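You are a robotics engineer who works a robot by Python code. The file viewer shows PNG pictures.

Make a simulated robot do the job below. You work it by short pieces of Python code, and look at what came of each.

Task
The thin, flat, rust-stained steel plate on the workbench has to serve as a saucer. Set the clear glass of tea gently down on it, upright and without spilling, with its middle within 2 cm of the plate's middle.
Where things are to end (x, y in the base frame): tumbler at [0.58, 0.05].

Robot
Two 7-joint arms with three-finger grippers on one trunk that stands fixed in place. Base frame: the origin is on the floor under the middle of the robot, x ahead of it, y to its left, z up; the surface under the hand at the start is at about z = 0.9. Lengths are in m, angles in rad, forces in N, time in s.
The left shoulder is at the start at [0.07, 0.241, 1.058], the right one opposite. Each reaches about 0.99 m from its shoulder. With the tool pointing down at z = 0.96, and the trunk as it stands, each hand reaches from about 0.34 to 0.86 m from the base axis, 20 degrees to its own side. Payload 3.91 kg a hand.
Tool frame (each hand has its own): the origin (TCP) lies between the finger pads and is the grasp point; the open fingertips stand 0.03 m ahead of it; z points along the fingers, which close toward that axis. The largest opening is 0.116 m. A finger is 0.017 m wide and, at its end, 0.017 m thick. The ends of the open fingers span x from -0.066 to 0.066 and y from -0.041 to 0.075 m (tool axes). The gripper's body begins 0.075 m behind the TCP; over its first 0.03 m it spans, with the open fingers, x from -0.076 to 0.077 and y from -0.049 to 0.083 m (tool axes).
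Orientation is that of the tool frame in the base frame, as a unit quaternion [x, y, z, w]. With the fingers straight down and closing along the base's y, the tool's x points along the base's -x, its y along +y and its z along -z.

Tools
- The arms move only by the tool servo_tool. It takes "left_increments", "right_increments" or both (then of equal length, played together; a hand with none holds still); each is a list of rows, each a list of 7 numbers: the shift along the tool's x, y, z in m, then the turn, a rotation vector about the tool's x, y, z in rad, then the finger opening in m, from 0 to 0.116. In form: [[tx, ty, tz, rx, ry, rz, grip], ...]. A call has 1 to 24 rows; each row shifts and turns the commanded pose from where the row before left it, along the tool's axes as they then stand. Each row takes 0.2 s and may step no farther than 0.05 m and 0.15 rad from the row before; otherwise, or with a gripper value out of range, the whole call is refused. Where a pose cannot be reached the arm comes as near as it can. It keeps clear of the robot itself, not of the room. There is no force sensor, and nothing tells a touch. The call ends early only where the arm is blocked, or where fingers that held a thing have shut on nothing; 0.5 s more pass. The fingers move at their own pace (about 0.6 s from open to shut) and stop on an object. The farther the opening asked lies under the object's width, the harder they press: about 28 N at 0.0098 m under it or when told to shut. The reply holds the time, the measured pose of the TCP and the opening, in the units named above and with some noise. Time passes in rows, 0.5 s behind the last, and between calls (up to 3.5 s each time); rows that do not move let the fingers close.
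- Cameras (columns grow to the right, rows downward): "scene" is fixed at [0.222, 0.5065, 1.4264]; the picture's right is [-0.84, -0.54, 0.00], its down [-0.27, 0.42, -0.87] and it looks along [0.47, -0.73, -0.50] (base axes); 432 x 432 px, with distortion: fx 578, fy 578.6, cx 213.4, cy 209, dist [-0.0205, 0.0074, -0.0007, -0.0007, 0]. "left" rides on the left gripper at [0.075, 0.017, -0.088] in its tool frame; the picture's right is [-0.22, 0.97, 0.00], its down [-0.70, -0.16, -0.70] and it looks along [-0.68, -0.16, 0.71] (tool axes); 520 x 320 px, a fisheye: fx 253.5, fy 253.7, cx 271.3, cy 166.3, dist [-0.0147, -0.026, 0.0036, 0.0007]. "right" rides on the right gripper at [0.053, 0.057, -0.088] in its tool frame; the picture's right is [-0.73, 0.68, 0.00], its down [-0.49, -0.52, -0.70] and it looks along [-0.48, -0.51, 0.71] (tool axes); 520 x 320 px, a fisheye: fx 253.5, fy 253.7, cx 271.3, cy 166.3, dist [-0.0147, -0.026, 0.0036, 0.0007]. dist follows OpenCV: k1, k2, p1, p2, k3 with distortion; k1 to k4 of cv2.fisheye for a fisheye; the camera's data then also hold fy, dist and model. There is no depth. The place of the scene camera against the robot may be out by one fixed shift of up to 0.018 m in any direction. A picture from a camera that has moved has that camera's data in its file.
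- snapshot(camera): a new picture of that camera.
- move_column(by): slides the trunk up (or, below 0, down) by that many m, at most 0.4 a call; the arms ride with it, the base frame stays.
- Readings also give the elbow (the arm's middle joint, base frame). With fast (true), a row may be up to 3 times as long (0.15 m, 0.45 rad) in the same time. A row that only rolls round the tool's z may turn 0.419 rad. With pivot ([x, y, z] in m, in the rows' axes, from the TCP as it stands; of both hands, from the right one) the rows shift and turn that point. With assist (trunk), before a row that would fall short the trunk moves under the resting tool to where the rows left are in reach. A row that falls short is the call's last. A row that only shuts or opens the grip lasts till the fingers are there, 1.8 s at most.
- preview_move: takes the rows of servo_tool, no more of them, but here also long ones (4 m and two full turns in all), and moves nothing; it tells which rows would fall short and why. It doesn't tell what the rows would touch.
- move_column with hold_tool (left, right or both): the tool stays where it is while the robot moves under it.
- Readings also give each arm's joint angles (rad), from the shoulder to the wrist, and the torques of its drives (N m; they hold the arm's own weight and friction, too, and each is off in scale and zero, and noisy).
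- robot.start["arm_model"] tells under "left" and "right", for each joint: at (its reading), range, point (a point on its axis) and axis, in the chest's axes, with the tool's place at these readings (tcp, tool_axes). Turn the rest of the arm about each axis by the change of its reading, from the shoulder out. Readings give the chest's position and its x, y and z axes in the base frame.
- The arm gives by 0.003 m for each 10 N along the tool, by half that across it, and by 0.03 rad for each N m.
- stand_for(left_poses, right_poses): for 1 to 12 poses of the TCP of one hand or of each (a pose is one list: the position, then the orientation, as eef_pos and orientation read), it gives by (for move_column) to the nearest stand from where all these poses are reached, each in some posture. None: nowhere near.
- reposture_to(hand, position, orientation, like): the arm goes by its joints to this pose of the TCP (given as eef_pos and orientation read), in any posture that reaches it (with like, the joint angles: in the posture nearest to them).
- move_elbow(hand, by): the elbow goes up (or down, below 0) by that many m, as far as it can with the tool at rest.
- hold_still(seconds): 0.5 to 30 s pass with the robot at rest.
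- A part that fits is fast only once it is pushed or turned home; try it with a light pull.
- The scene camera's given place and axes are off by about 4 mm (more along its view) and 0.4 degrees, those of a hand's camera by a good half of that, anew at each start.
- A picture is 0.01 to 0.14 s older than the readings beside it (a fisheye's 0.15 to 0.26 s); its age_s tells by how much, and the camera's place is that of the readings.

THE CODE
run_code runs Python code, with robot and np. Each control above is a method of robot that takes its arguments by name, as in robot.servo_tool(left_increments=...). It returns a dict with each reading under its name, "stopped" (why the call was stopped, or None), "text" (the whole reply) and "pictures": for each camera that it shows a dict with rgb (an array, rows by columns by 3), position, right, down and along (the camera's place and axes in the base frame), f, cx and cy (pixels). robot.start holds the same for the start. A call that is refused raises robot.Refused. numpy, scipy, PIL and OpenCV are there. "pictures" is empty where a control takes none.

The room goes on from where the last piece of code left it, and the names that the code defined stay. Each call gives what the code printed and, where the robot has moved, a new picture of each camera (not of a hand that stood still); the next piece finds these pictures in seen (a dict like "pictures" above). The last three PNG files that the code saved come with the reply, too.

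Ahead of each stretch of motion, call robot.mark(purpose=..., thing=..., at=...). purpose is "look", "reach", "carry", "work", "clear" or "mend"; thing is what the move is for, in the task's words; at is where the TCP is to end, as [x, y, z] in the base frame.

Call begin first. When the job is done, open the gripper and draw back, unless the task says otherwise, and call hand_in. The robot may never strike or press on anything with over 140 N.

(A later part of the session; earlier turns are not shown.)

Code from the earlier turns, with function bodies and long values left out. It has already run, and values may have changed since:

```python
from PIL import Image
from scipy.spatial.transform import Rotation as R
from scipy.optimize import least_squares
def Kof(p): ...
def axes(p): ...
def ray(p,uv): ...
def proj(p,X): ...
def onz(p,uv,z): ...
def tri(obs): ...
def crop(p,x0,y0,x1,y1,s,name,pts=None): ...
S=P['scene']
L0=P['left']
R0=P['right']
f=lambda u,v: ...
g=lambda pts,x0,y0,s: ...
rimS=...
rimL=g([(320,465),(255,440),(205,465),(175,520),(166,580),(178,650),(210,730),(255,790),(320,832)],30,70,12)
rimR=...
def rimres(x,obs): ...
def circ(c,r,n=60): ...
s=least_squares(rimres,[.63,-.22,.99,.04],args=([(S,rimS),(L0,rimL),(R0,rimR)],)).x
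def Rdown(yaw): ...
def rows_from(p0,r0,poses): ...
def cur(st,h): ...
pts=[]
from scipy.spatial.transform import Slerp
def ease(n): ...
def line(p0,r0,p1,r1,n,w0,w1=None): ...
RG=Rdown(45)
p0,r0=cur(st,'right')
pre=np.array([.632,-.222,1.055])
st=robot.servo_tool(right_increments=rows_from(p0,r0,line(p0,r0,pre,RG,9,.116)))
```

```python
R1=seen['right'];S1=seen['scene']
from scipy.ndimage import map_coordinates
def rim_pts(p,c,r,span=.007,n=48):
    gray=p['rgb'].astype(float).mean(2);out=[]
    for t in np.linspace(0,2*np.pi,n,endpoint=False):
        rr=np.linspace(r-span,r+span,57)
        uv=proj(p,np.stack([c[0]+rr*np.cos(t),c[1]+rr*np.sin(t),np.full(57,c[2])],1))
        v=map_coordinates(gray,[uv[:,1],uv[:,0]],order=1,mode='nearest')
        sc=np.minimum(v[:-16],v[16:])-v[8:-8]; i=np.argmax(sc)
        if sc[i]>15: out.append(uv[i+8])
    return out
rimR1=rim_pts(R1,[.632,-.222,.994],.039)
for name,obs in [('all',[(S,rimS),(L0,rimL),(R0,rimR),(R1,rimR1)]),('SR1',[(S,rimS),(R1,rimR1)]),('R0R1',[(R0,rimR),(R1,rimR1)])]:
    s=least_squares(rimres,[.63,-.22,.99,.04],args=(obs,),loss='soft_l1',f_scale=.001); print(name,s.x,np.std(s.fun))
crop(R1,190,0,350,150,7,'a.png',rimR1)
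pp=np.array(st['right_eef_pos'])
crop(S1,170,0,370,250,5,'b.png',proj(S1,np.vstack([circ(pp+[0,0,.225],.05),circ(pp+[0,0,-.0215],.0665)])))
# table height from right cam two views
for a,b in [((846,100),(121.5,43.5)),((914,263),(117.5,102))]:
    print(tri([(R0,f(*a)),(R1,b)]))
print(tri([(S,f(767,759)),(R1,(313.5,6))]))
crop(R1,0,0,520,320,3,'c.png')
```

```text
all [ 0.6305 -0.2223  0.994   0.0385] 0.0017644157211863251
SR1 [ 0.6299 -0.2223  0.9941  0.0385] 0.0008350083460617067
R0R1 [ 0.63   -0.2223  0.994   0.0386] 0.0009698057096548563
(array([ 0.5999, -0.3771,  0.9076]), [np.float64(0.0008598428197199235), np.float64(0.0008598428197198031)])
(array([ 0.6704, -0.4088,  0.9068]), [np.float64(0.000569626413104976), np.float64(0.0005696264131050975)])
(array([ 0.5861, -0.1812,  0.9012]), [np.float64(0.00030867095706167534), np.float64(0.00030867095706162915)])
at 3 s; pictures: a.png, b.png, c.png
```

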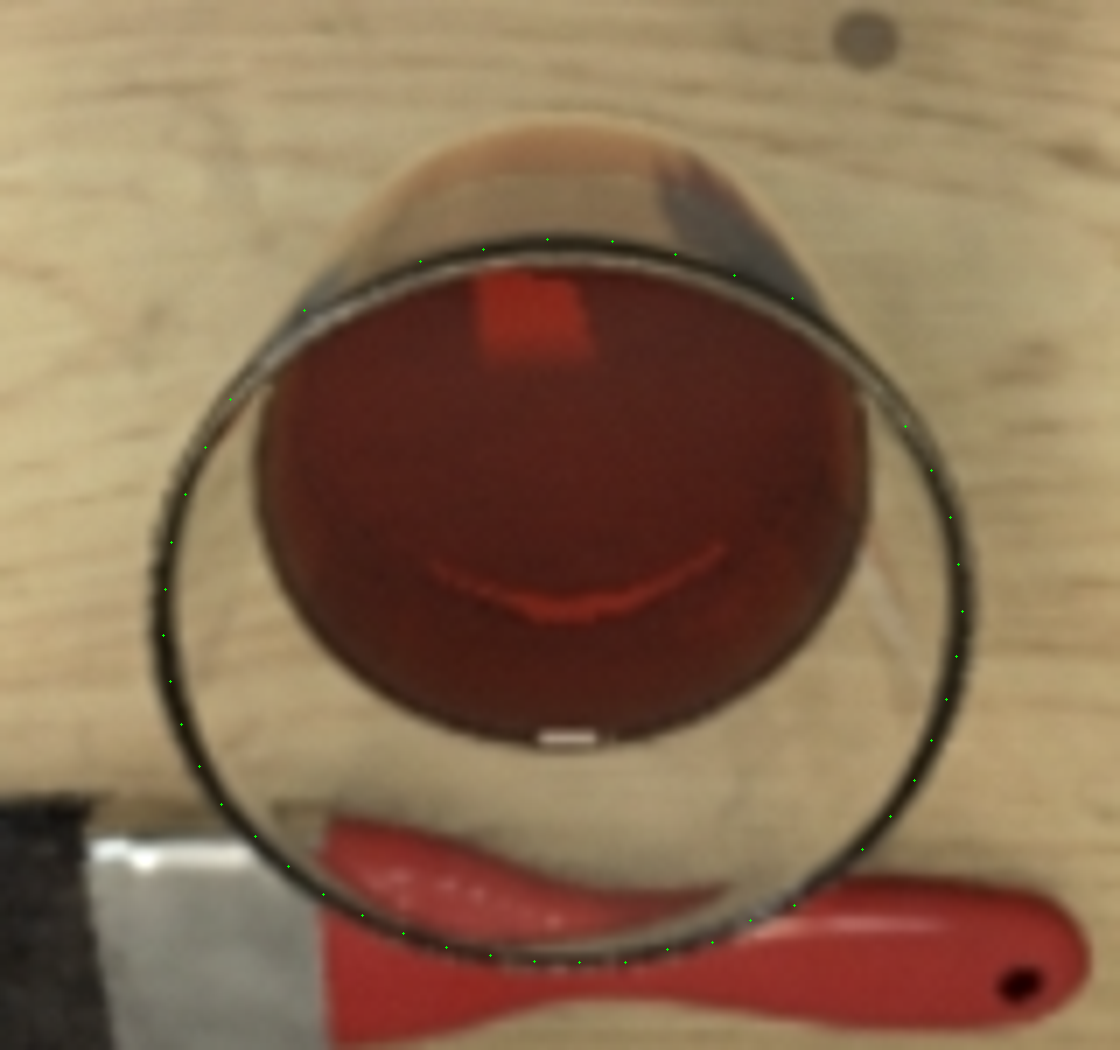

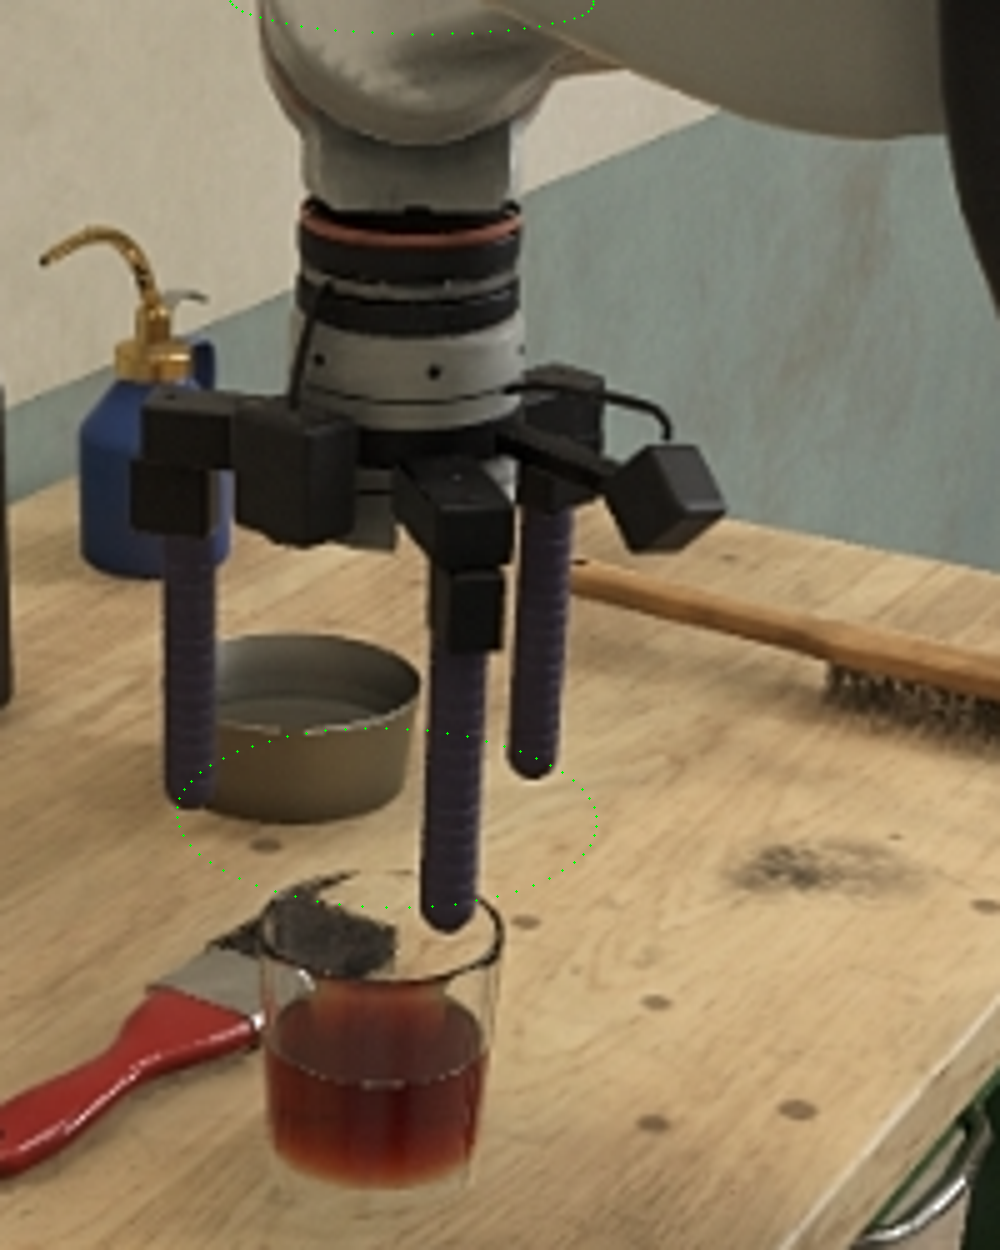

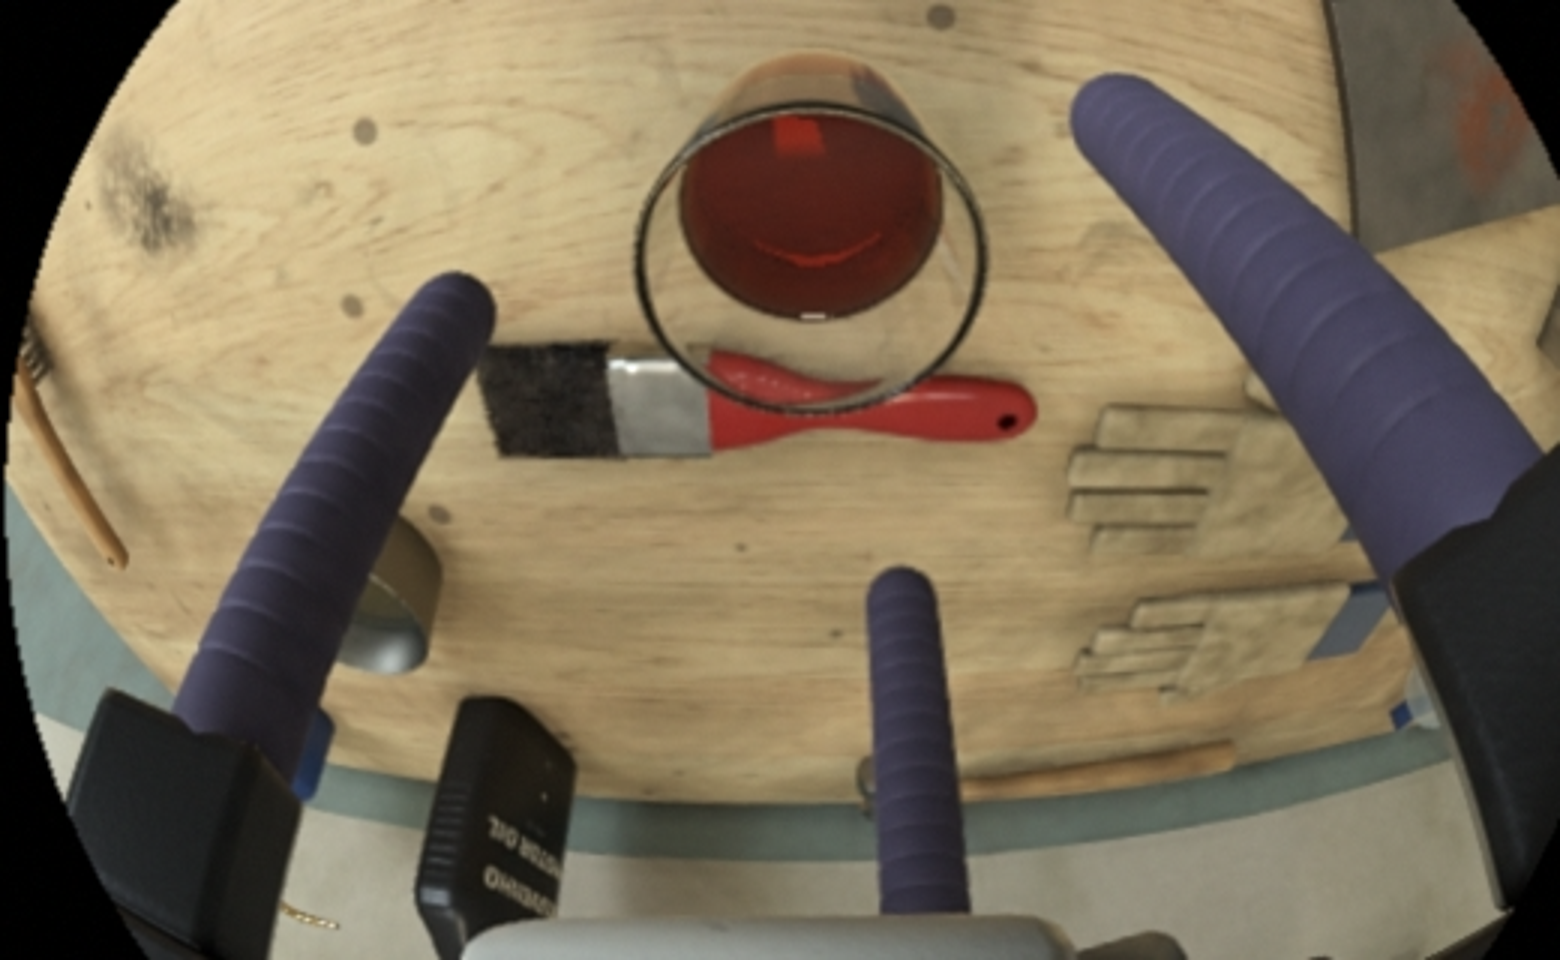

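```python
p0,r0=cur(st,'right')
gp=np.array([.6303,-.2222,.968])
poses=line(p0,RG,gp,RG,6,.116,.104)
poses+=[(gp,RG,w) for w in (.094,.086,.080,.075,.070,.070)]
robot.mark(purpose='reach',thing='clear glass of tea',at=list(map(float,gp)))
st=robot.servo_tool(right_increments=rows_from(p0,RG,poses))
print(st['text']); stG=st
```

```text
time: 9.4
left_eef_pos: [0.6334, 0.1696, 1.1803]
left_orientation: [0.0, 1.0, 0.001, -0.001]
left_width: 0.1159
left_joint angles: [2.744, 0.016, 0.208, 1.21, 0.501, -1.871, 0.784]
left_joint torques: [21.48, 3.18, 4.09, -12.55, 0.05, -0.16, -0.25]
left_elbow: [0.2428, 0.2387, 1.3882]
right_eef_pos: [0.6282, -0.222, 0.9659]
right_orientation: [-0.383, 0.924, 0.001, 0.0]
right_width: 0.0787
right_joint angles: [2.637, 0.101, 0.136, 1.621, 0.155, -1.213, -0.288]
right_joint torques: [21.75, 0.3, 2.75, -9.85, 0.26, -0.26, -0.11]
right_elbow: [0.2747, -0.2729, 1.367]
right joints allow a turn about the tool's z of: [1.92, -4.189]
trunk travel left (down, up): [-0.595, 0.245]
chest position: [0.0051, 0.0002, 1.057]
chest axes: [[1.0, 0.0, -0.0043], [0.0, 1.0, 0.0003], [0.0043, -0.0003, 1.0]]
at 9 s; pictures: scene, right
```

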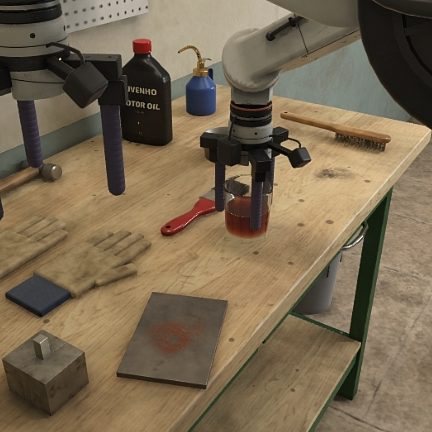

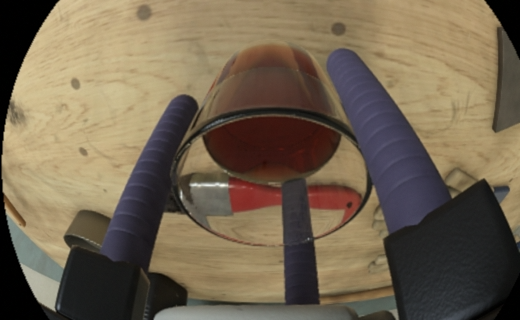

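```python
R2=seen['right'];S2=seen['scene']
pp=np.array(st['right_eef_pos'])
rimR2=rim_pts(R2,[pp[0],pp[1],.994],.039,span=.005)
s=least_squares(lambda x:rimres([*x,.0385],[(R2,rimR2)]),[.63,-.22,.99],loss='soft_l1',f_scale=.0005);print(s.x,len(rimR2))
W=pp+[0,0,.225]
t=np.linspace(0,2*np.pi,80)
d=W-S2['position'];d/=np.linalg.norm(d);e1=np.cross(d,[0,0,1]);e1/=np.linalg.norm(e1);e2=np.cross(d,e1)
crop(S2,180,0,380,250,5,'a.png',proj(S2,W+.05*(np.outer(np.cos(t),e1)+np.outer(np.sin(t),e2))))
ims=[robot.snapshot(camera='scene')['pictures']['scene']['rgb'].astype(float) for i in range(3)]
Sa=dict(S2);Sa['rgb']=np.mean(ims+[S2['rgb']],0).astype(np.uint8)
crop(Sa,105,280,240,400,9,'b.png')
crop(R2,460,10,520,150,8,'c.png')
```

```text
[ 0.6273 -0.2218  0.9927] 39
at 9 s; pictures: a.png, b.png, c.png
```

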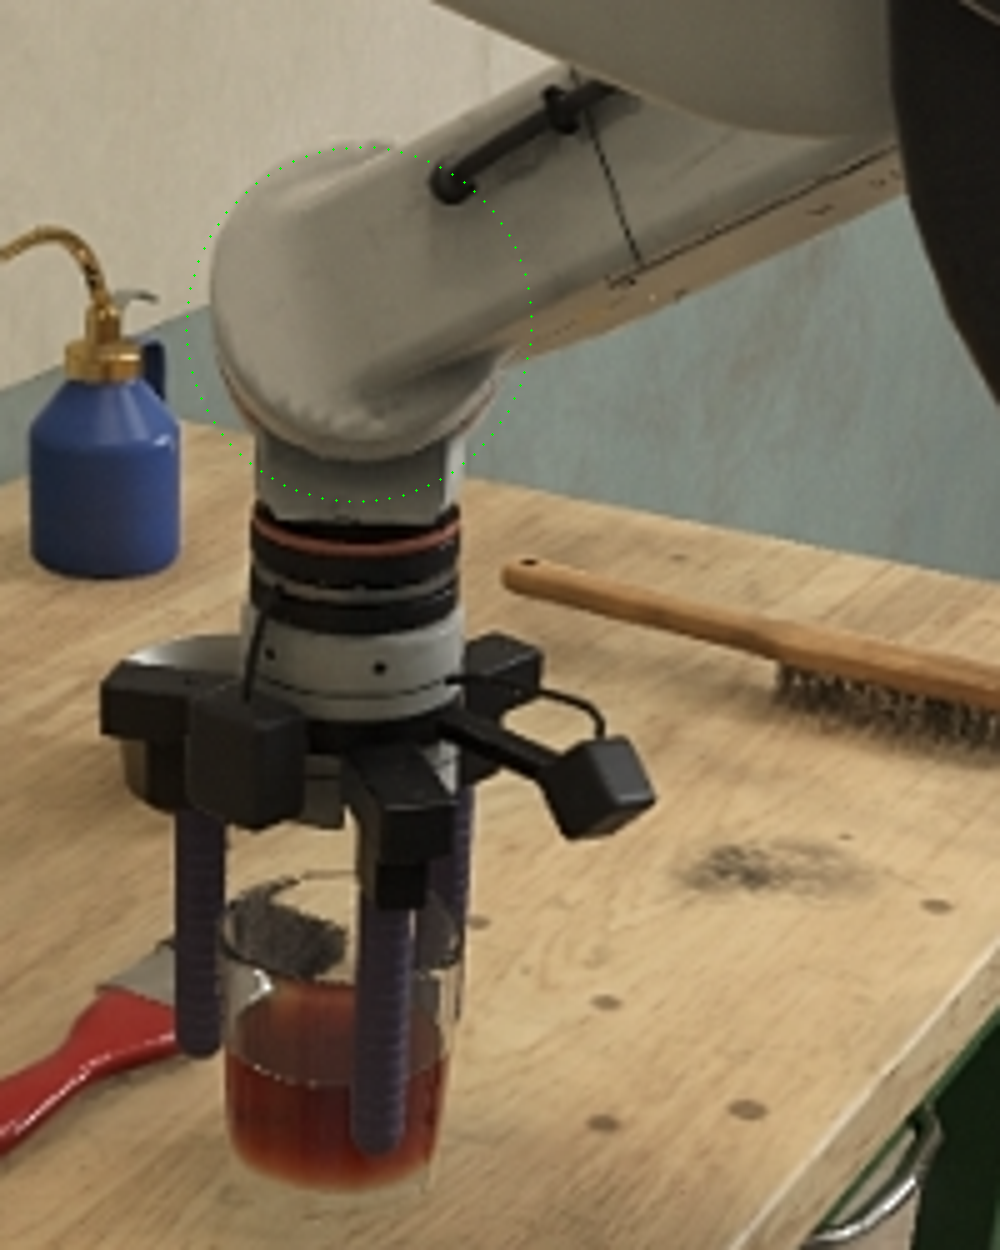

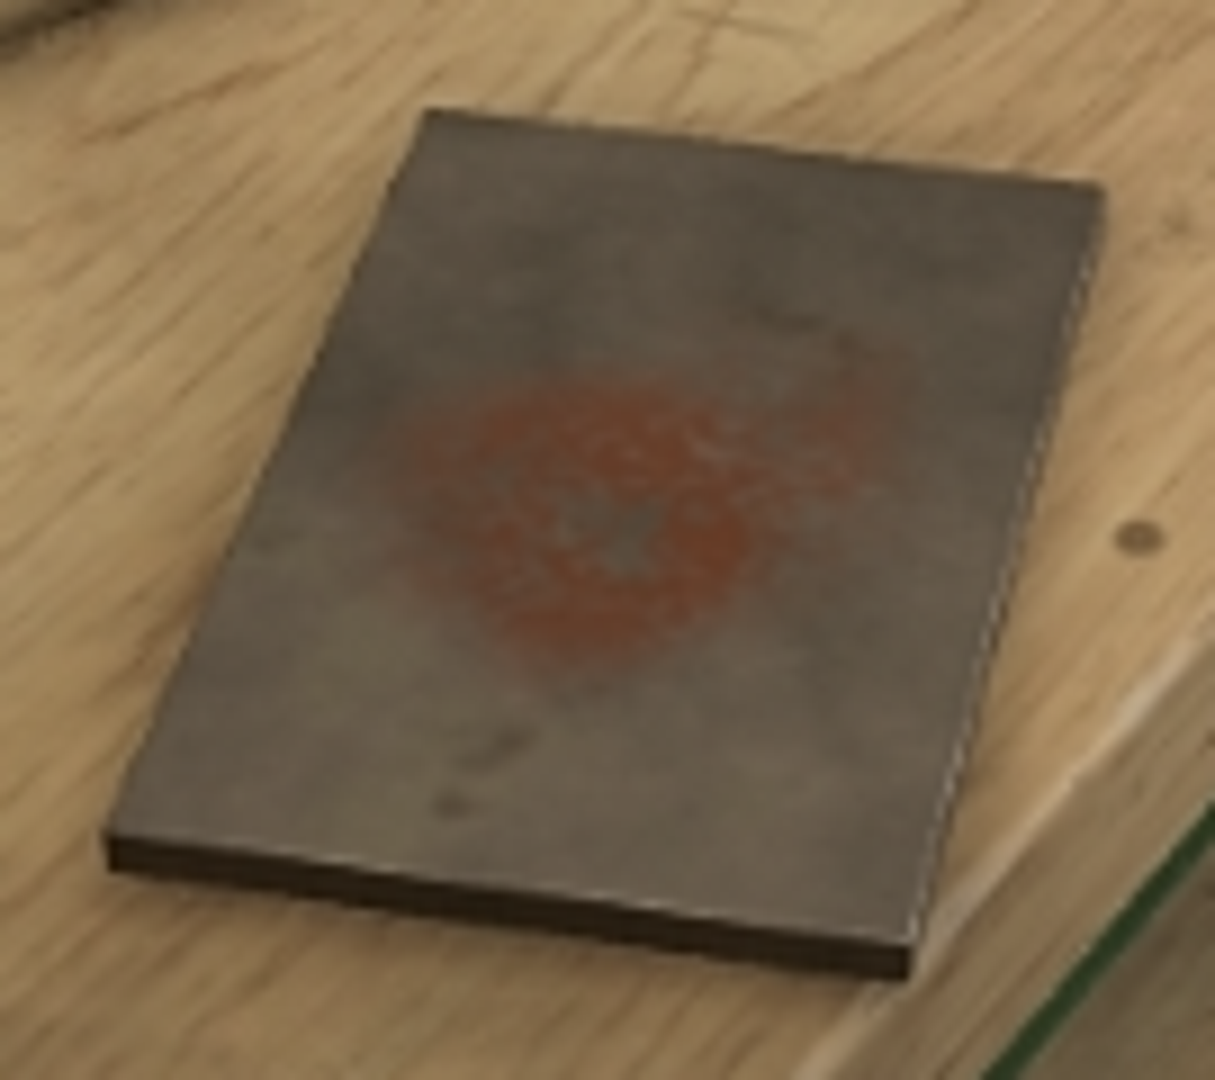

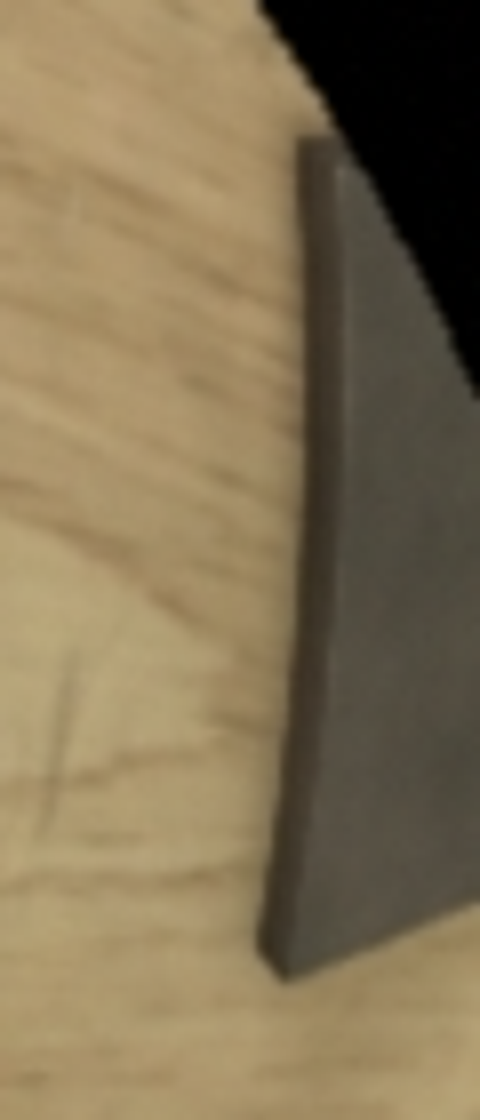

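```python
def thick(p,bot,top):
    B=onz(p,bot,.9)
    s=least_squares(lambda h:(proj(p,B+[0,0,h[0]])[0]-top),[.005]); return B,s.x
print(thick(Sa,*g([(108,870),(104,830)],105,280,9)))
print(thick(Sa,*g([(908,983),(912,943)],105,280,9)))
print(thick(R2,*g([(257,950),(288,983)],460,10,8)))
C=np.array([onz(Sa,uv,.906) for uv in g([(426,108),(1106,186),(914,943),(104,830)],105,280,9)])
print(C,C.mean(0),[np.linalg.norm(C[i]-C[i-1]) for i in range(4)])
print('L',onz(L0,f(381,87),.906),onz(L0,f(738,20),.906),(onz(L0,f(381,87),.906)+onz(L0,f(738,20),.906))/2)
print('R',onz(R2,g([(298,137)],460,10,8)[0],.9))
p0,r0=cur(st,'right')
tgt=np.array([.578,.047,p0[2]+.006+.014])
n=15
poses=[]
mj=lambda u:(lambda x:10*x**3-15*x**4+6*x**5)(np.clip(u,0,1))
for i in range(1,n+1):
    s=mj((i-2)/(n-2)); up=mj(i/5)*.045; dn=mj((i-9)/(n-9))*(p0[2]+.045-tgt[2])
    poses.append((np.array([*(p0[:2]+(tgt[:2]-p0[:2])*s),p0[2]+up-dn]),RG,.070))
print(np.array([q[0] for q in poses]))
carry=rows_from(p0,RG,poses)
print(robot.preview_move(right_increments=carry)['text'])
```

```text
(array([0.5978, 0.1433, 0.9   ]), array([0.0075]))
(array([0.4957, 0.101 , 0.9   ]), array([0.0074]))
(array([ 0.6551, -0.0001,  0.9   ]), array([0.0071]))
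[[ 0.6599 -0.0056  0.906 ]
 [ 0.5574 -0.0484  0.906 ]
 [ 0.4958  0.0995  0.906 ]
 [ 0.5988  0.1423  0.906 ]] [0.578  0.0469 0.906 ] [np.float64(0.1600343735774614), np.float64(0.11101397368559934), np.float64(0.1601527966405616), np.float64(0.11153229974138257)]
L [ 0.5624 -0.0464  0.906 ] [0.598  0.1406 0.906 ] [0.5802 0.0471 0.906 ]
R [ 0.5535 -0.0413  0.9   ]
[[ 0.6282 -0.222   0.9685]
 [ 0.6282 -0.222   0.9802]
 [ 0.628  -0.2209  0.9966]
 [ 0.6268 -0.2143  1.0083]
 [ 0.624  -0.1993  1.0109]
 [ 0.6195 -0.1754  1.0109]
 [ 0.6136 -0.1437  1.0109]
 [ 0.6067 -0.1068  1.0109]
 [ 0.5995 -0.0682  1.0109]
 [ 0.5926 -0.0313  1.01  ]
 [ 0.5867  0.0004  1.0057]
 [ 0.5822  0.0243  0.9984]
 [ 0.5794  0.0393  0.9911]
 [ 0.5782  0.0459  0.9868]
 [ 0.578   0.047   0.9859]]
every row is in reach
at 9 s; pictures: scene
```

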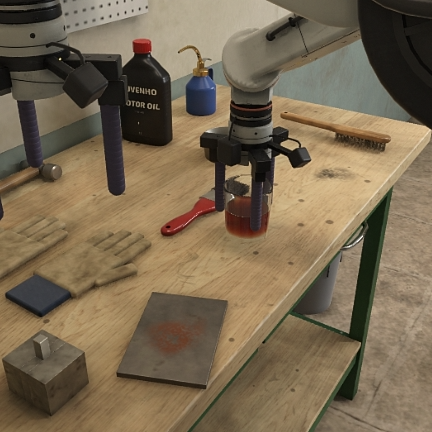

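```python
for z in (.985,1.06):
    for y in (.049,.06,.075,.09,.11):
        print(z,y,robot.preview_move(right_increments=rows_from(p0,RG,[([.6282,-.222,1.0],RG,.07),([.578,y,z],RG,.07)]))['text'][:250])
```

```text
0.985 0.049 every row is in reach
0.985 0.06 every row is in reach
0.985 0.075 every row is in reach
0.985 0.09 right hand would fall short: row 2 (row 2: the arm would meet the robot's body; short by 0.019 m and 0.0 rad; the last pose is in reach with the trunk moved by 0.1 m; with assist the robot looks for a place from which the rows are in reach)
0.985 0.11 right hand would fall short: row 2 (row 2: the arm would meet the robot's body; short by 0.04 m and 0.0 rad; the last pose is in reach with the trunk moved by 0.1 m; with assist the robot looks for a place from which the rows are in reach)
1.06 0.049 every row is in reach
1.06 0.06 every row is in reach
1.06 0.075 right hand would fall short: row 2 (row 2: the arm would meet the robot's body; short by 0.011 m and 0.0 rad; another posture of the arm reaches the last pose; with assist the robot looks for a place from which the rows are in reach)
1.06 0.09 right hand would fall short: row 2 (row 2: the arm would meet the robot's body; short by 0.027 m and 0.0 rad; the last pose is in reach with the trunk moved by 0.2 m; with assist the robot looks for a place from which the rows are in reach)
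1.06 0.11 right hand would fall short: row 2 (row 2: the arm would meet the robot's body; short by 0.047 m and 0.0 rad; the last pose is in reach with the trunk moved by 0.2 m; with assist the robot looks for a place from which the rows are in reach)
at 9 s; pictures: scene
```

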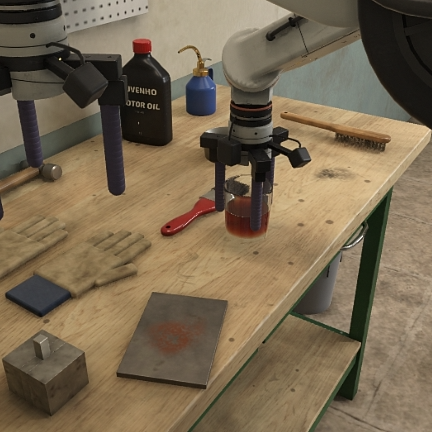

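```python
tgt=np.array([.579,.048,p0[2]+.007+.014])
n=16;poses=[]
for i in range(1,n+1):
    s=mj((i-2)/(n-2)); up=mj(i/5)*.042; dn=mj((i-10)/(n-10))*(p0[2]+.042-tgt[2])
    poses.append((np.array([*(p0[:2]+(tgt[:2]-p0[:2])*s),p0[2]+up-dn]),RG,.070))
robot.mark(purpose='carry',thing='clear glass of tea',at=[.579,.048,.973])
st=robot.servo_tool(right_increments=rows_from(p0,RG,poses))
print(st['text']); stH=st
```

```text
time: 13.0
left_eef_pos: [0.6316, 0.1704, 1.1806]
left_orientation: [0.0, 1.0, 0.0, -0.001]
left_width: 0.1159
left_joint angles: [2.744, 0.016, 0.208, 1.21, 0.501, -1.871, 0.784]
left_joint torques: [20.89, 2.91, 3.75, -12.35, 0.12, -0.17, -0.27]
left_elbow: [0.2428, 0.2387, 1.3882]
right_eef_pos: [0.582, 0.0488, 0.9885]
right_orientation: [-0.383, 0.924, 0.0, 0.0]
right_width: 0.0787
right_joint angles: [2.618, -0.182, 0.534, 1.485, 0.234, -1.319, 0.194]
right_joint torques: [22.49, 11.05, 2.17, -11.98, 0.32, 0.01, -0.17]
right_elbow: [0.2746, -0.1572, 1.3557]
right joints allow a turn about the tool's z of: [0.349, -4.712]
trunk travel left (down, up): [-0.595, 0.245]
chest position: [0.0055, -0.0001, 1.0568]
chest axes: [[1.0, 0.0, -0.0045], [0.0, 1.0, -0.0005], [0.0045, 0.0005, 1.0]]
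at 13 s; pictures: scene, right
```

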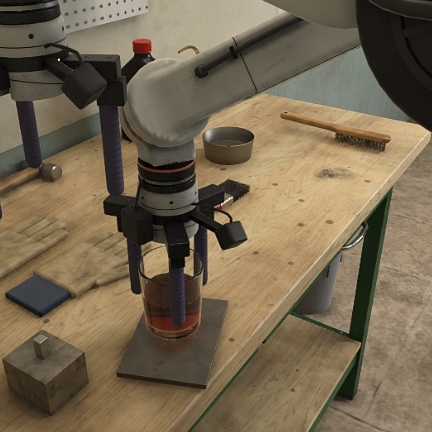

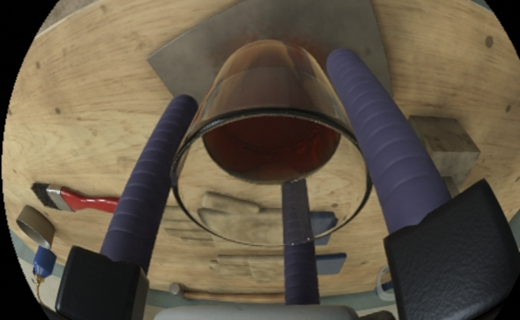

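```python
R3=seen['right'];S3=seen['scene']
pp=np.array(st['right_eef_pos'])
rimR3=rim_pts(R3,[pp[0],pp[1],pp[2]+.027],.039,span=.005)
s=least_squares(lambda x:rimres([*x,.0385],[(R3,rimR3)]),[.58,.05,1.01],loss='soft_l1',f_scale=.0005);print(s.x,s.x-pp,len(rimR3))
print('corner',onz(R3,(147,58),.907))
Cc=C+[0,0,.001]
edge=np.vstack([np.linspace(Cc[i-1],Cc[i],30) for i in range(4)])
crop(R3,120,0,420,260,4,'a.png',proj(R3,edge))
crop(S3,105,230,240,400,7,'b.png',proj(S3,np.vstack([circ(s.x,.0385),circ(s.x-[0,0,.093],.035)])))
for i in range(3):
    o=robot.snapshot(camera='right'); print(o['text'][:200], o['pictures']['right']['position'])
```

```text
[0.5805 0.0461 1.0157] [-0.0015 -0.0027  0.0272] 31
corner [ 0.555  -0.0451  0.907 ]
taken [0.5054 0.0487 1.0755]
taken [0.5054 0.0487 1.0755]
taken [0.5054 0.0487 1.0755]
at 13 s; pictures: a.png, b.png
```

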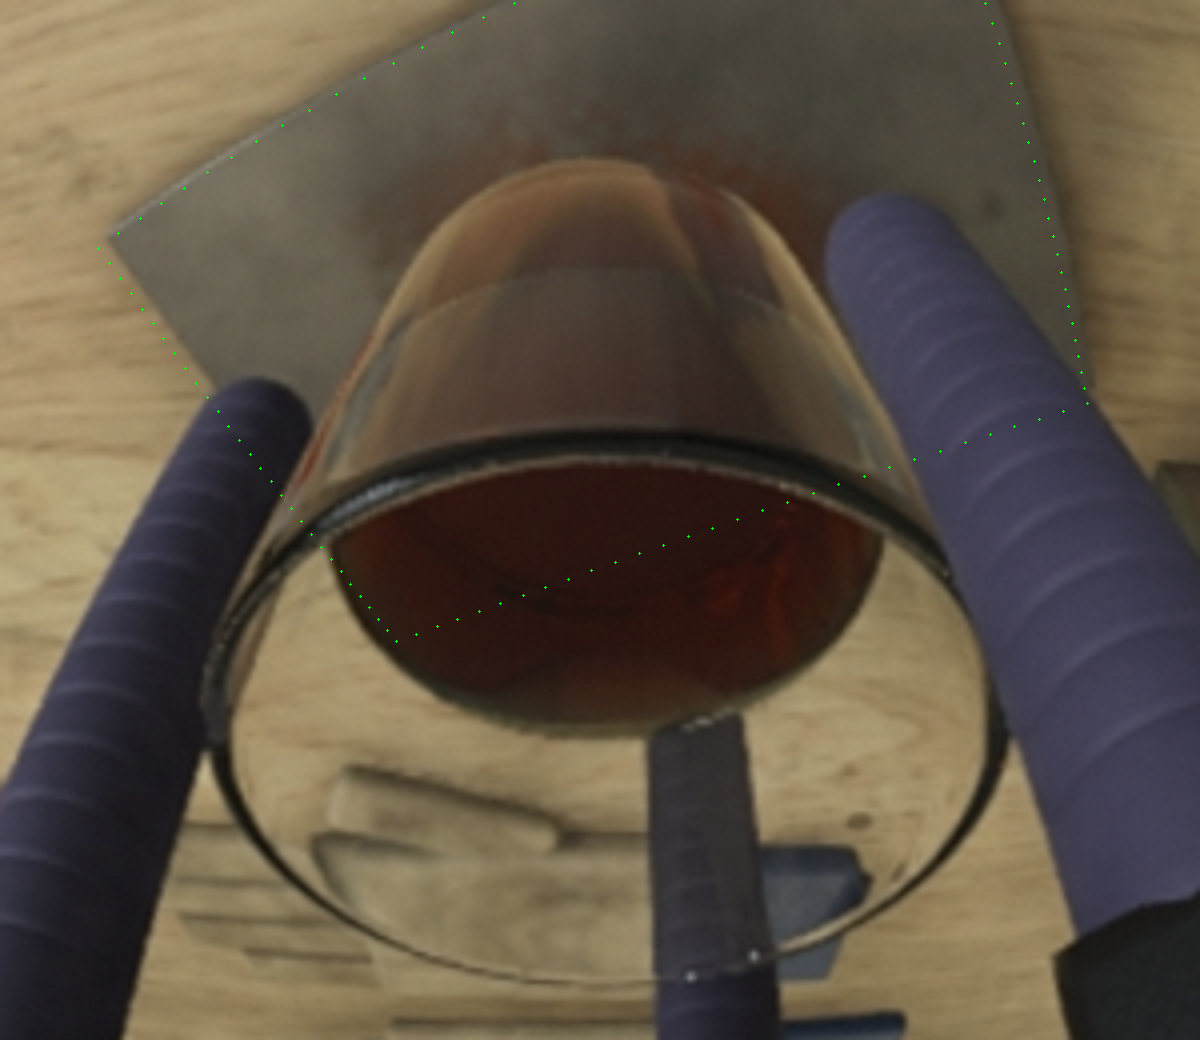

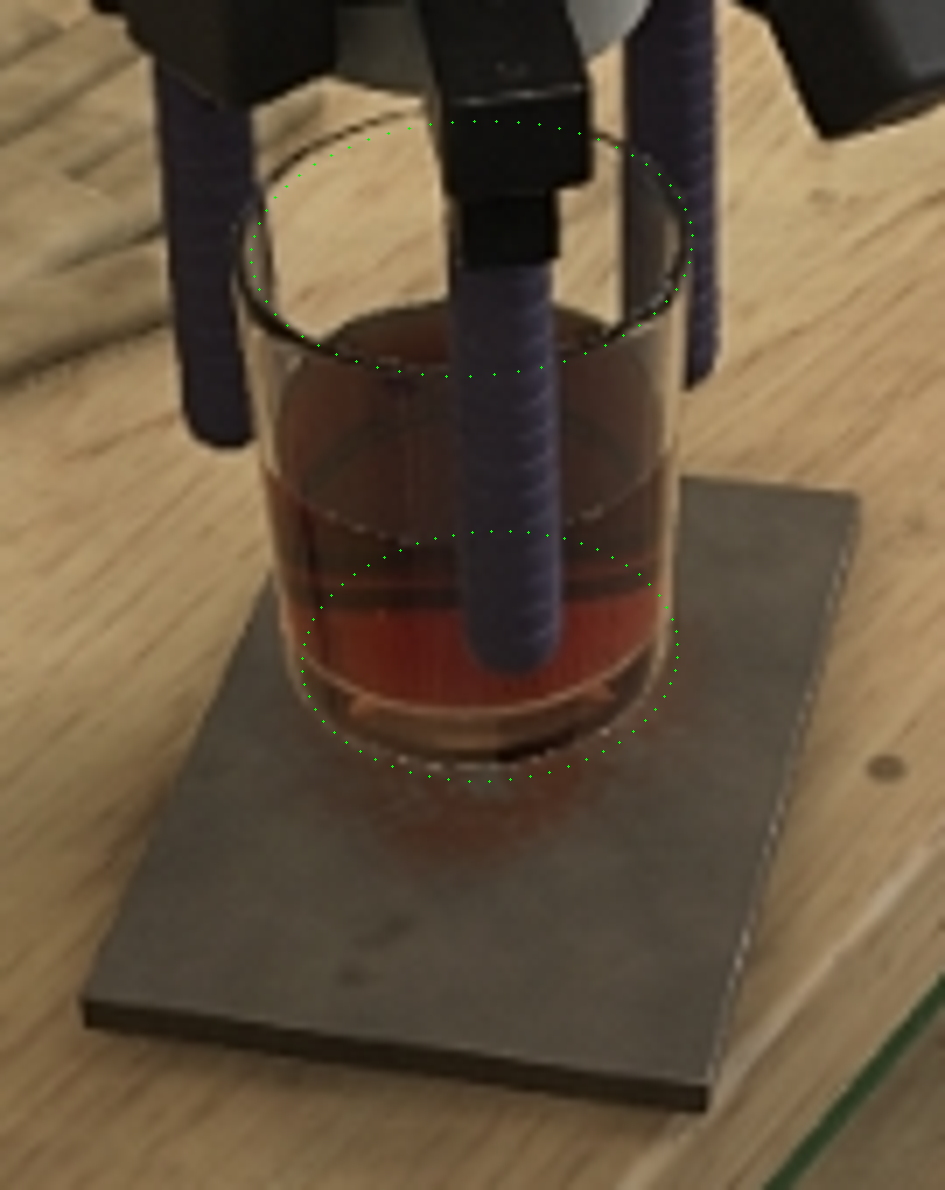

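```python
p0,_=cur(st,'right')
dz=[.002,.006,.0095,.012,.0138,.0152,.0162]; dx=[.0008,.002,.003,.003,.003,.003,.003]
poses=[(p0+[-a,0,-b],RG,.070) for a,b in zip(dx,dz)]
robot.mark(purpose='carry',thing='clear glass of tea',at=list(map(float,poses[-1][0])))
st=robot.servo_tool(right_increments=rows_from(p0,RG,poses))
print(st['text'])
```

```text
time: 14.5
left_eef_pos: [0.6312, 0.1705, 1.1808]
left_orientation: [0.001, 1.0, 0.0, -0.001]
left_width: 0.1159
left_joint angles: [2.744, 0.016, 0.208, 1.21, 0.501, -1.871, 0.784]
left_joint torques: [20.26, 2.39, 4.07, -12.15, 0.07, -0.08, -0.32]
left_elbow: [0.2428, 0.2387, 1.3882]
right_eef_pos: [0.5774, 0.049, 0.9732]
right_orientation: [-0.383, 0.924, 0.001, 0.0]
right_width: 0.0787
right_joint angles: [2.615, -0.187, 0.532, 1.515, 0.22, -1.272, 0.182]
right_joint torques: [19.7, 9.62, 2.15, -9.86, 0.23, -0.11, -0.19]
right_elbow: [0.2736, -0.1564, 1.3518]
right joints allow a turn about the tool's z of: [0.349, -4.712]
trunk travel left (down, up): [-0.595, 0.245]
chest position: [0.0051, 0.0001, 1.0569]
chest axes: [[1.0, 0.0, -0.004], [0.0, 1.0, -0.0006], [0.004, 0.0006, 1.0]]
at 15 s; pictures: scene, right
```

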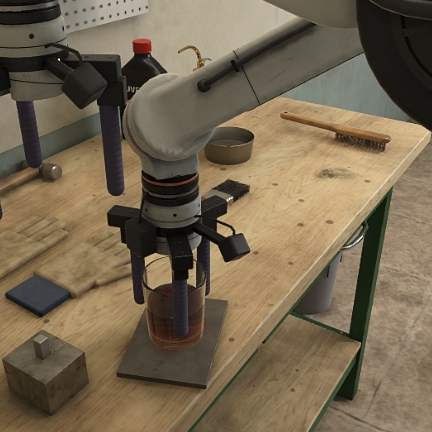

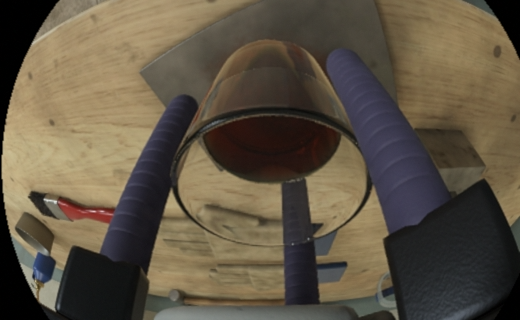

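```python
R4=seen['right'];S4=seen['scene']
pp=np.array(st['right_eef_pos'])
rimR4=rim_pts(R4,[pp[0],pp[1],pp[2]+.027],.039,span=.005)
s=least_squares(lambda x:rimres([*x,.0385],[(R4,rimR4)]),[.58,.05,1.0],loss='soft_l1',f_scale=.0005);print(s.x,s.x-pp,len(rimR4))
crop(S4,105,230,240,400,7,'b.png')
def fk(st,h):
    m=robot.start['arm_model'][h];q=np.array(st[h+'_joint angles'])-m['at'];X=np.array(m['tcp'])
    for i in range(6,-1,-1):
        pt=np.array(m['point'][i]);X=pt+R.from_rotvec(np.array(m['axis'][i])*q[i]).apply(X-pt)
    return np.array(st['chest position'])+X@np.array(st['chest axes'])
for q in (stG,stH,st): print(fk(q,'right'),q['right_eef_pos'])
print(R2['position'],R3['position'],R4['position'])
```

```text
[0.5756 0.0477 1.0008] [-0.0018 -0.0013  0.0276] 38
[ 0.6261 -0.2216  0.968 ] [0.6282, -0.222, 0.9659]
[0.5789 0.0475 0.9898] [0.582, 0.0488, 0.9885]
[0.5747 0.0482 0.9765] [0.5774, 0.049, 0.9732]
[ 0.5516 -0.2192  1.0533] [0.5054 0.0487 1.0755] [0.5002 0.0506 1.0607]
at 15 s; pictures: b.png
```

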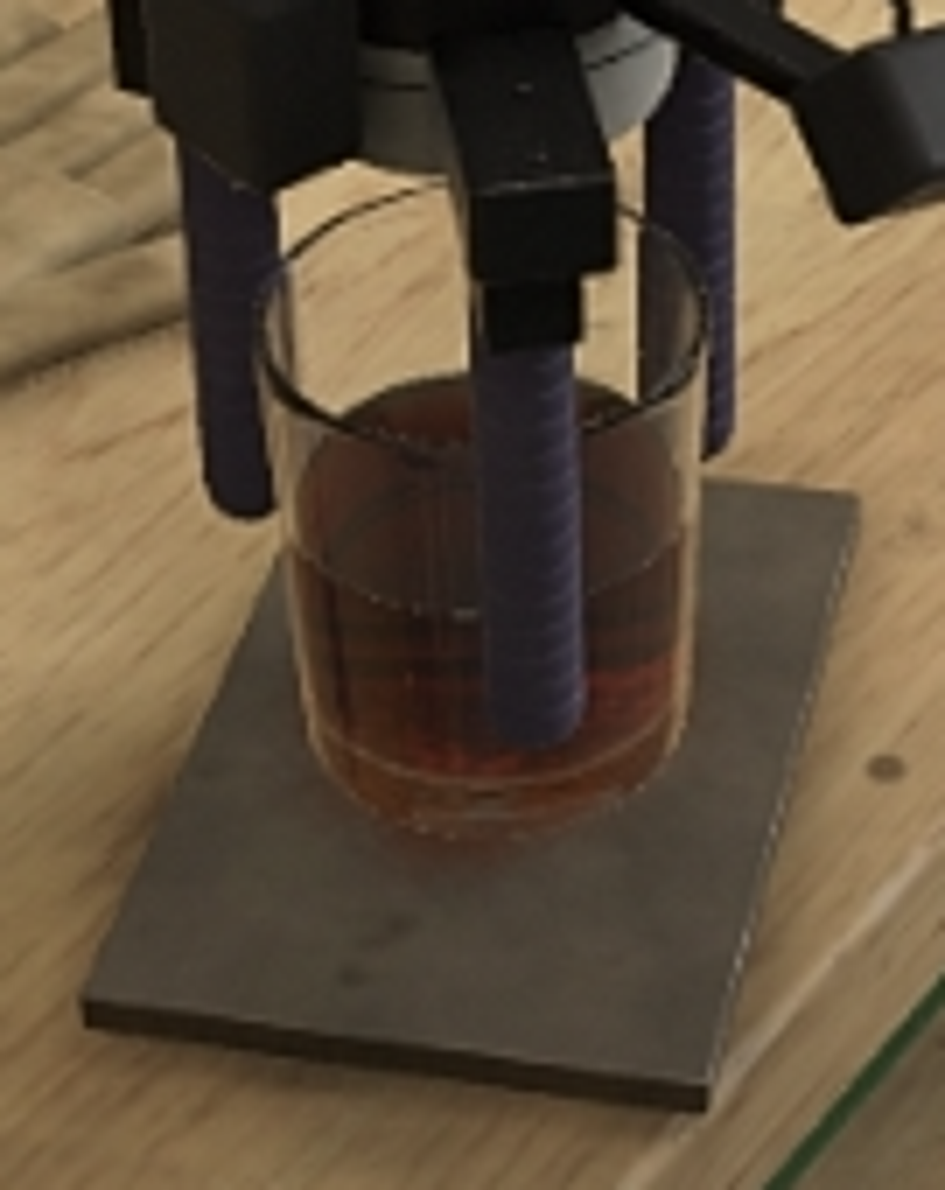

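```python
p0,_=cur(st,'right')
poses=[(p0,RG,w) for w in (.076,.083,.098,.116)]
for d in [(0,0,.008),(0,0,.028),(0,0,.055),(0,-.003,.080),(-.003,-.018,.099),(-.008,-.045,.111),(-.014,-.078,.117),(-.018,-.105,.12),(-.02,-.117,.12)]:
    poses.append((p0+d,RG,.116))
rows=rows_from(p0,RG,poses)
pv=robot.preview_move(right_increments=rows)['text'];print(pv)
if 'every row is in reach' in pv:
    robot.mark(purpose='clear',thing='clear glass of tea',at=list(map(float,poses[-1][0])))
    st=robot.servo_tool(right_increments=rows);print(st['text'])
```

```text
every row is in reach
time: 18.5
left_eef_pos: [0.6313, 0.1699, 1.1808]
left_orientation: [0.0, 1.0, 0.0, -0.001]
left_width: 0.1159
left_joint angles: [2.742, 0.016, 0.208, 1.208, 0.501, -1.873, 0.784]
left_joint torques: [21.28, 2.62, 3.75, -12.23, 0.01, -0.05, -0.31]
left_elbow: [0.2445, 0.2405, 1.3867]
right_eef_pos: [0.5582, -0.0702, 1.0929]
right_orientation: [-0.382, 0.924, -0.001, 0.001]
right_width: 0.1157
right_joint angles: [2.826, 0.052, 0.469, 1.604, 0.246, -1.518, 0.15]
right_joint torques: [17.02, 4.56, 3.05, -11.31, 0.32, -0.15, -0.12]
right_elbow: [0.2136, -0.2448, 1.4017]
right joints allow a turn about the tool's z of: [1.745, -4.712]
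trunk travel left (down, up): [-0.595, 0.245]
chest position: [0.0044, -0.0005, 1.0585]
chest axes: [[1.0, 0.0001, -0.0037], [-0.0001, 1.0, 0.0], [0.0037, 0.0, 1.0]]
at 19 s; pictures: scene, right
```

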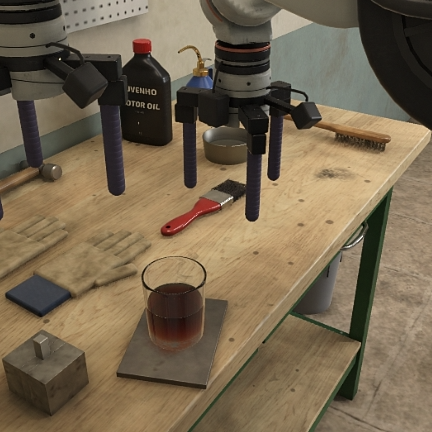

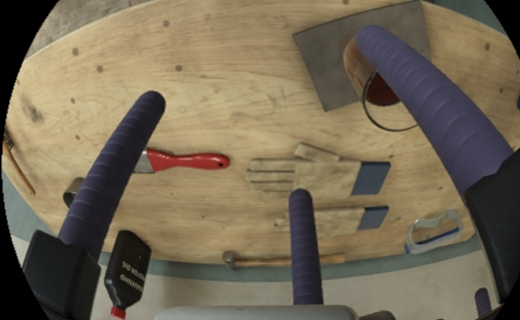

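```python
S5=seen['scene'];R5=seen['right']
rs=rim_pts(S5,[.577,.047,1.001],.039,span=.008)
s=least_squares(lambda x:rimres([x[0],x[1],1.001,x[2]],[(S5,rs)]),[.58,.05,.039],loss='soft_l1',f_scale=.0005)
print(s.x,len(rs),'offset from plate middle',s.x[:2]-C.mean(0)[:2])
crop(S5,105,230,240,400,6,'a.png',rs)
Image.fromarray(np.hstack([S['rgb'],S5['rgb']])).resize((1728,864),Image.BICUBIC).save('b.png')
```

```text
[0.5788 0.0462 0.0394] 37 offset from plate middle [ 0.0008 -0.0008]
at 19 s; pictures: a.png, b.png
```

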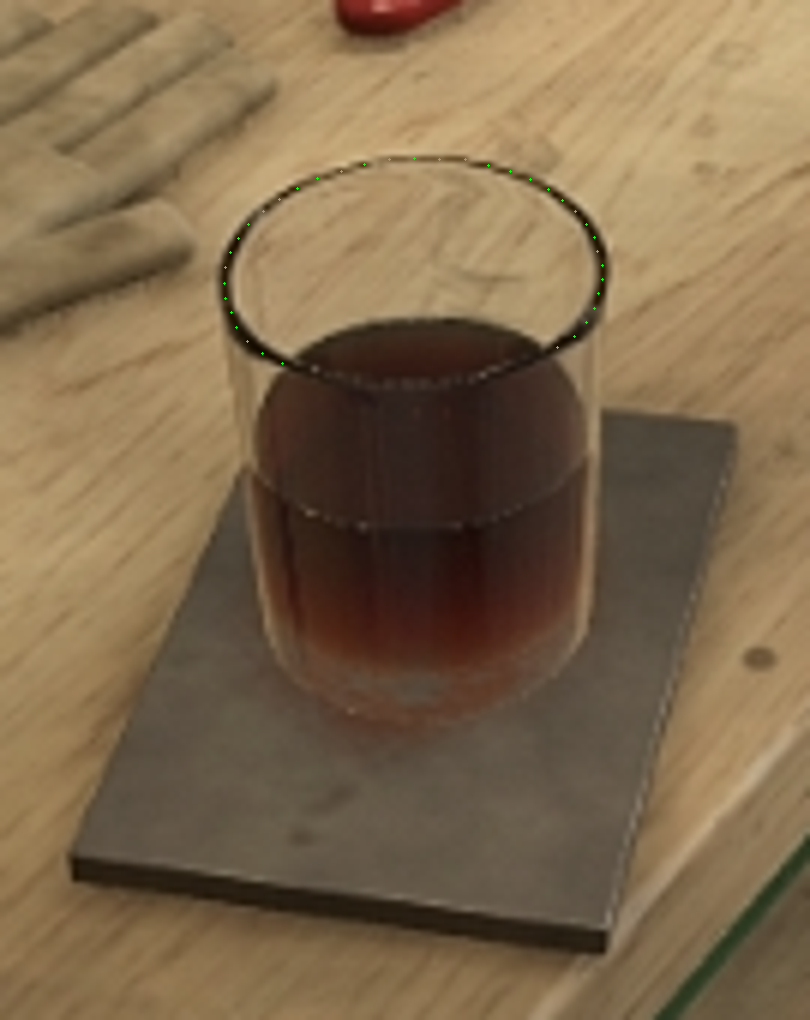

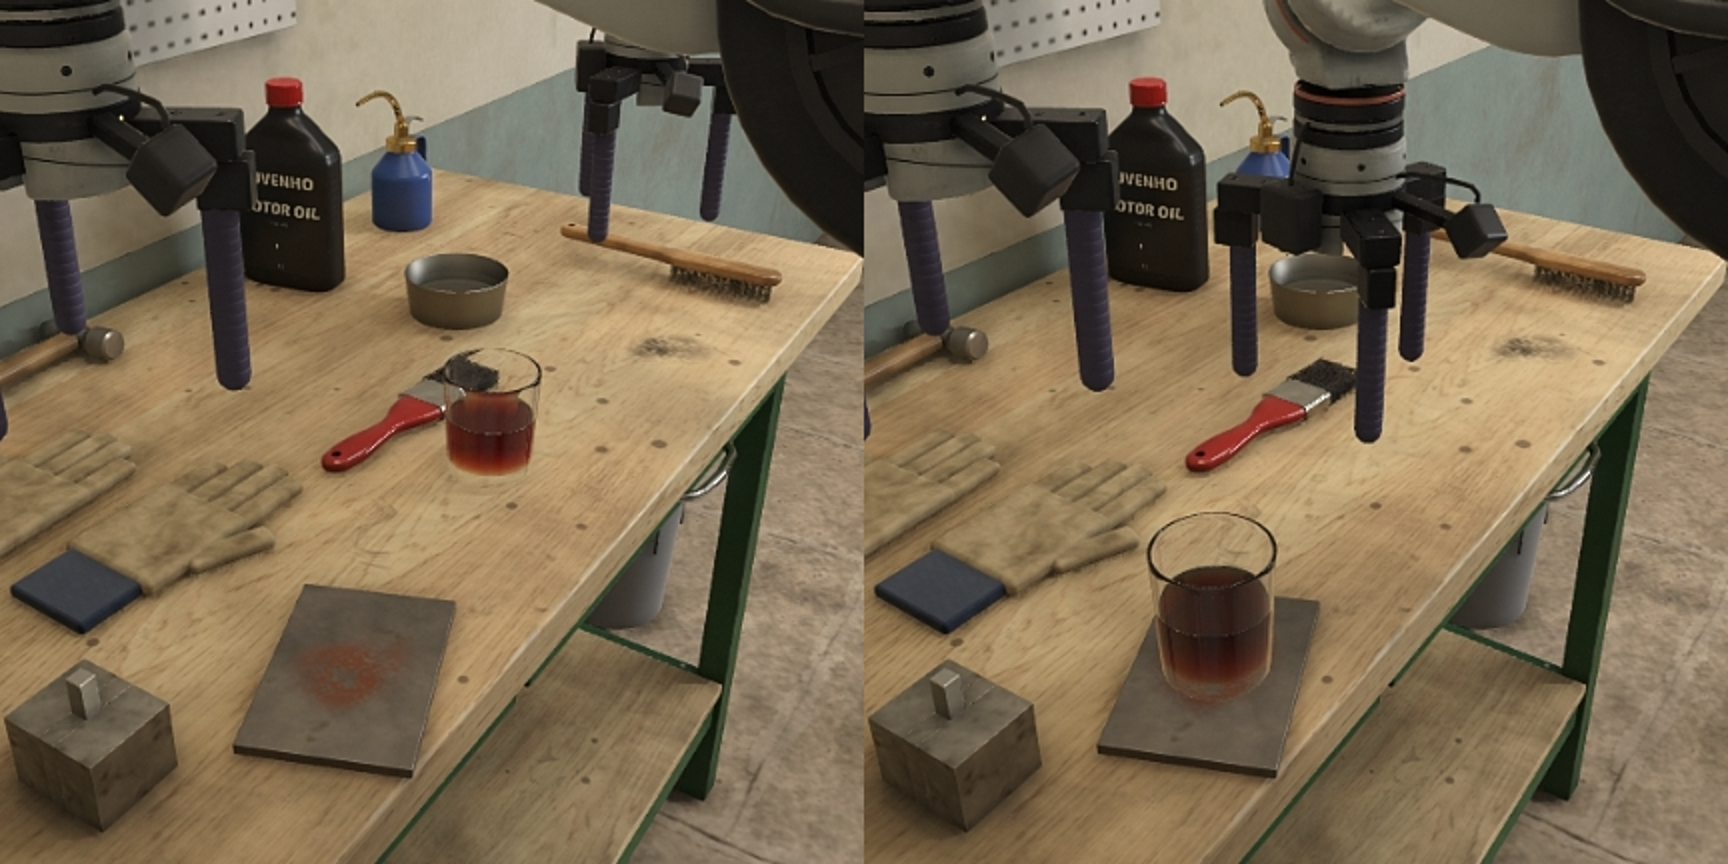

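Request:
hand_in()

```text
Handed in.
```

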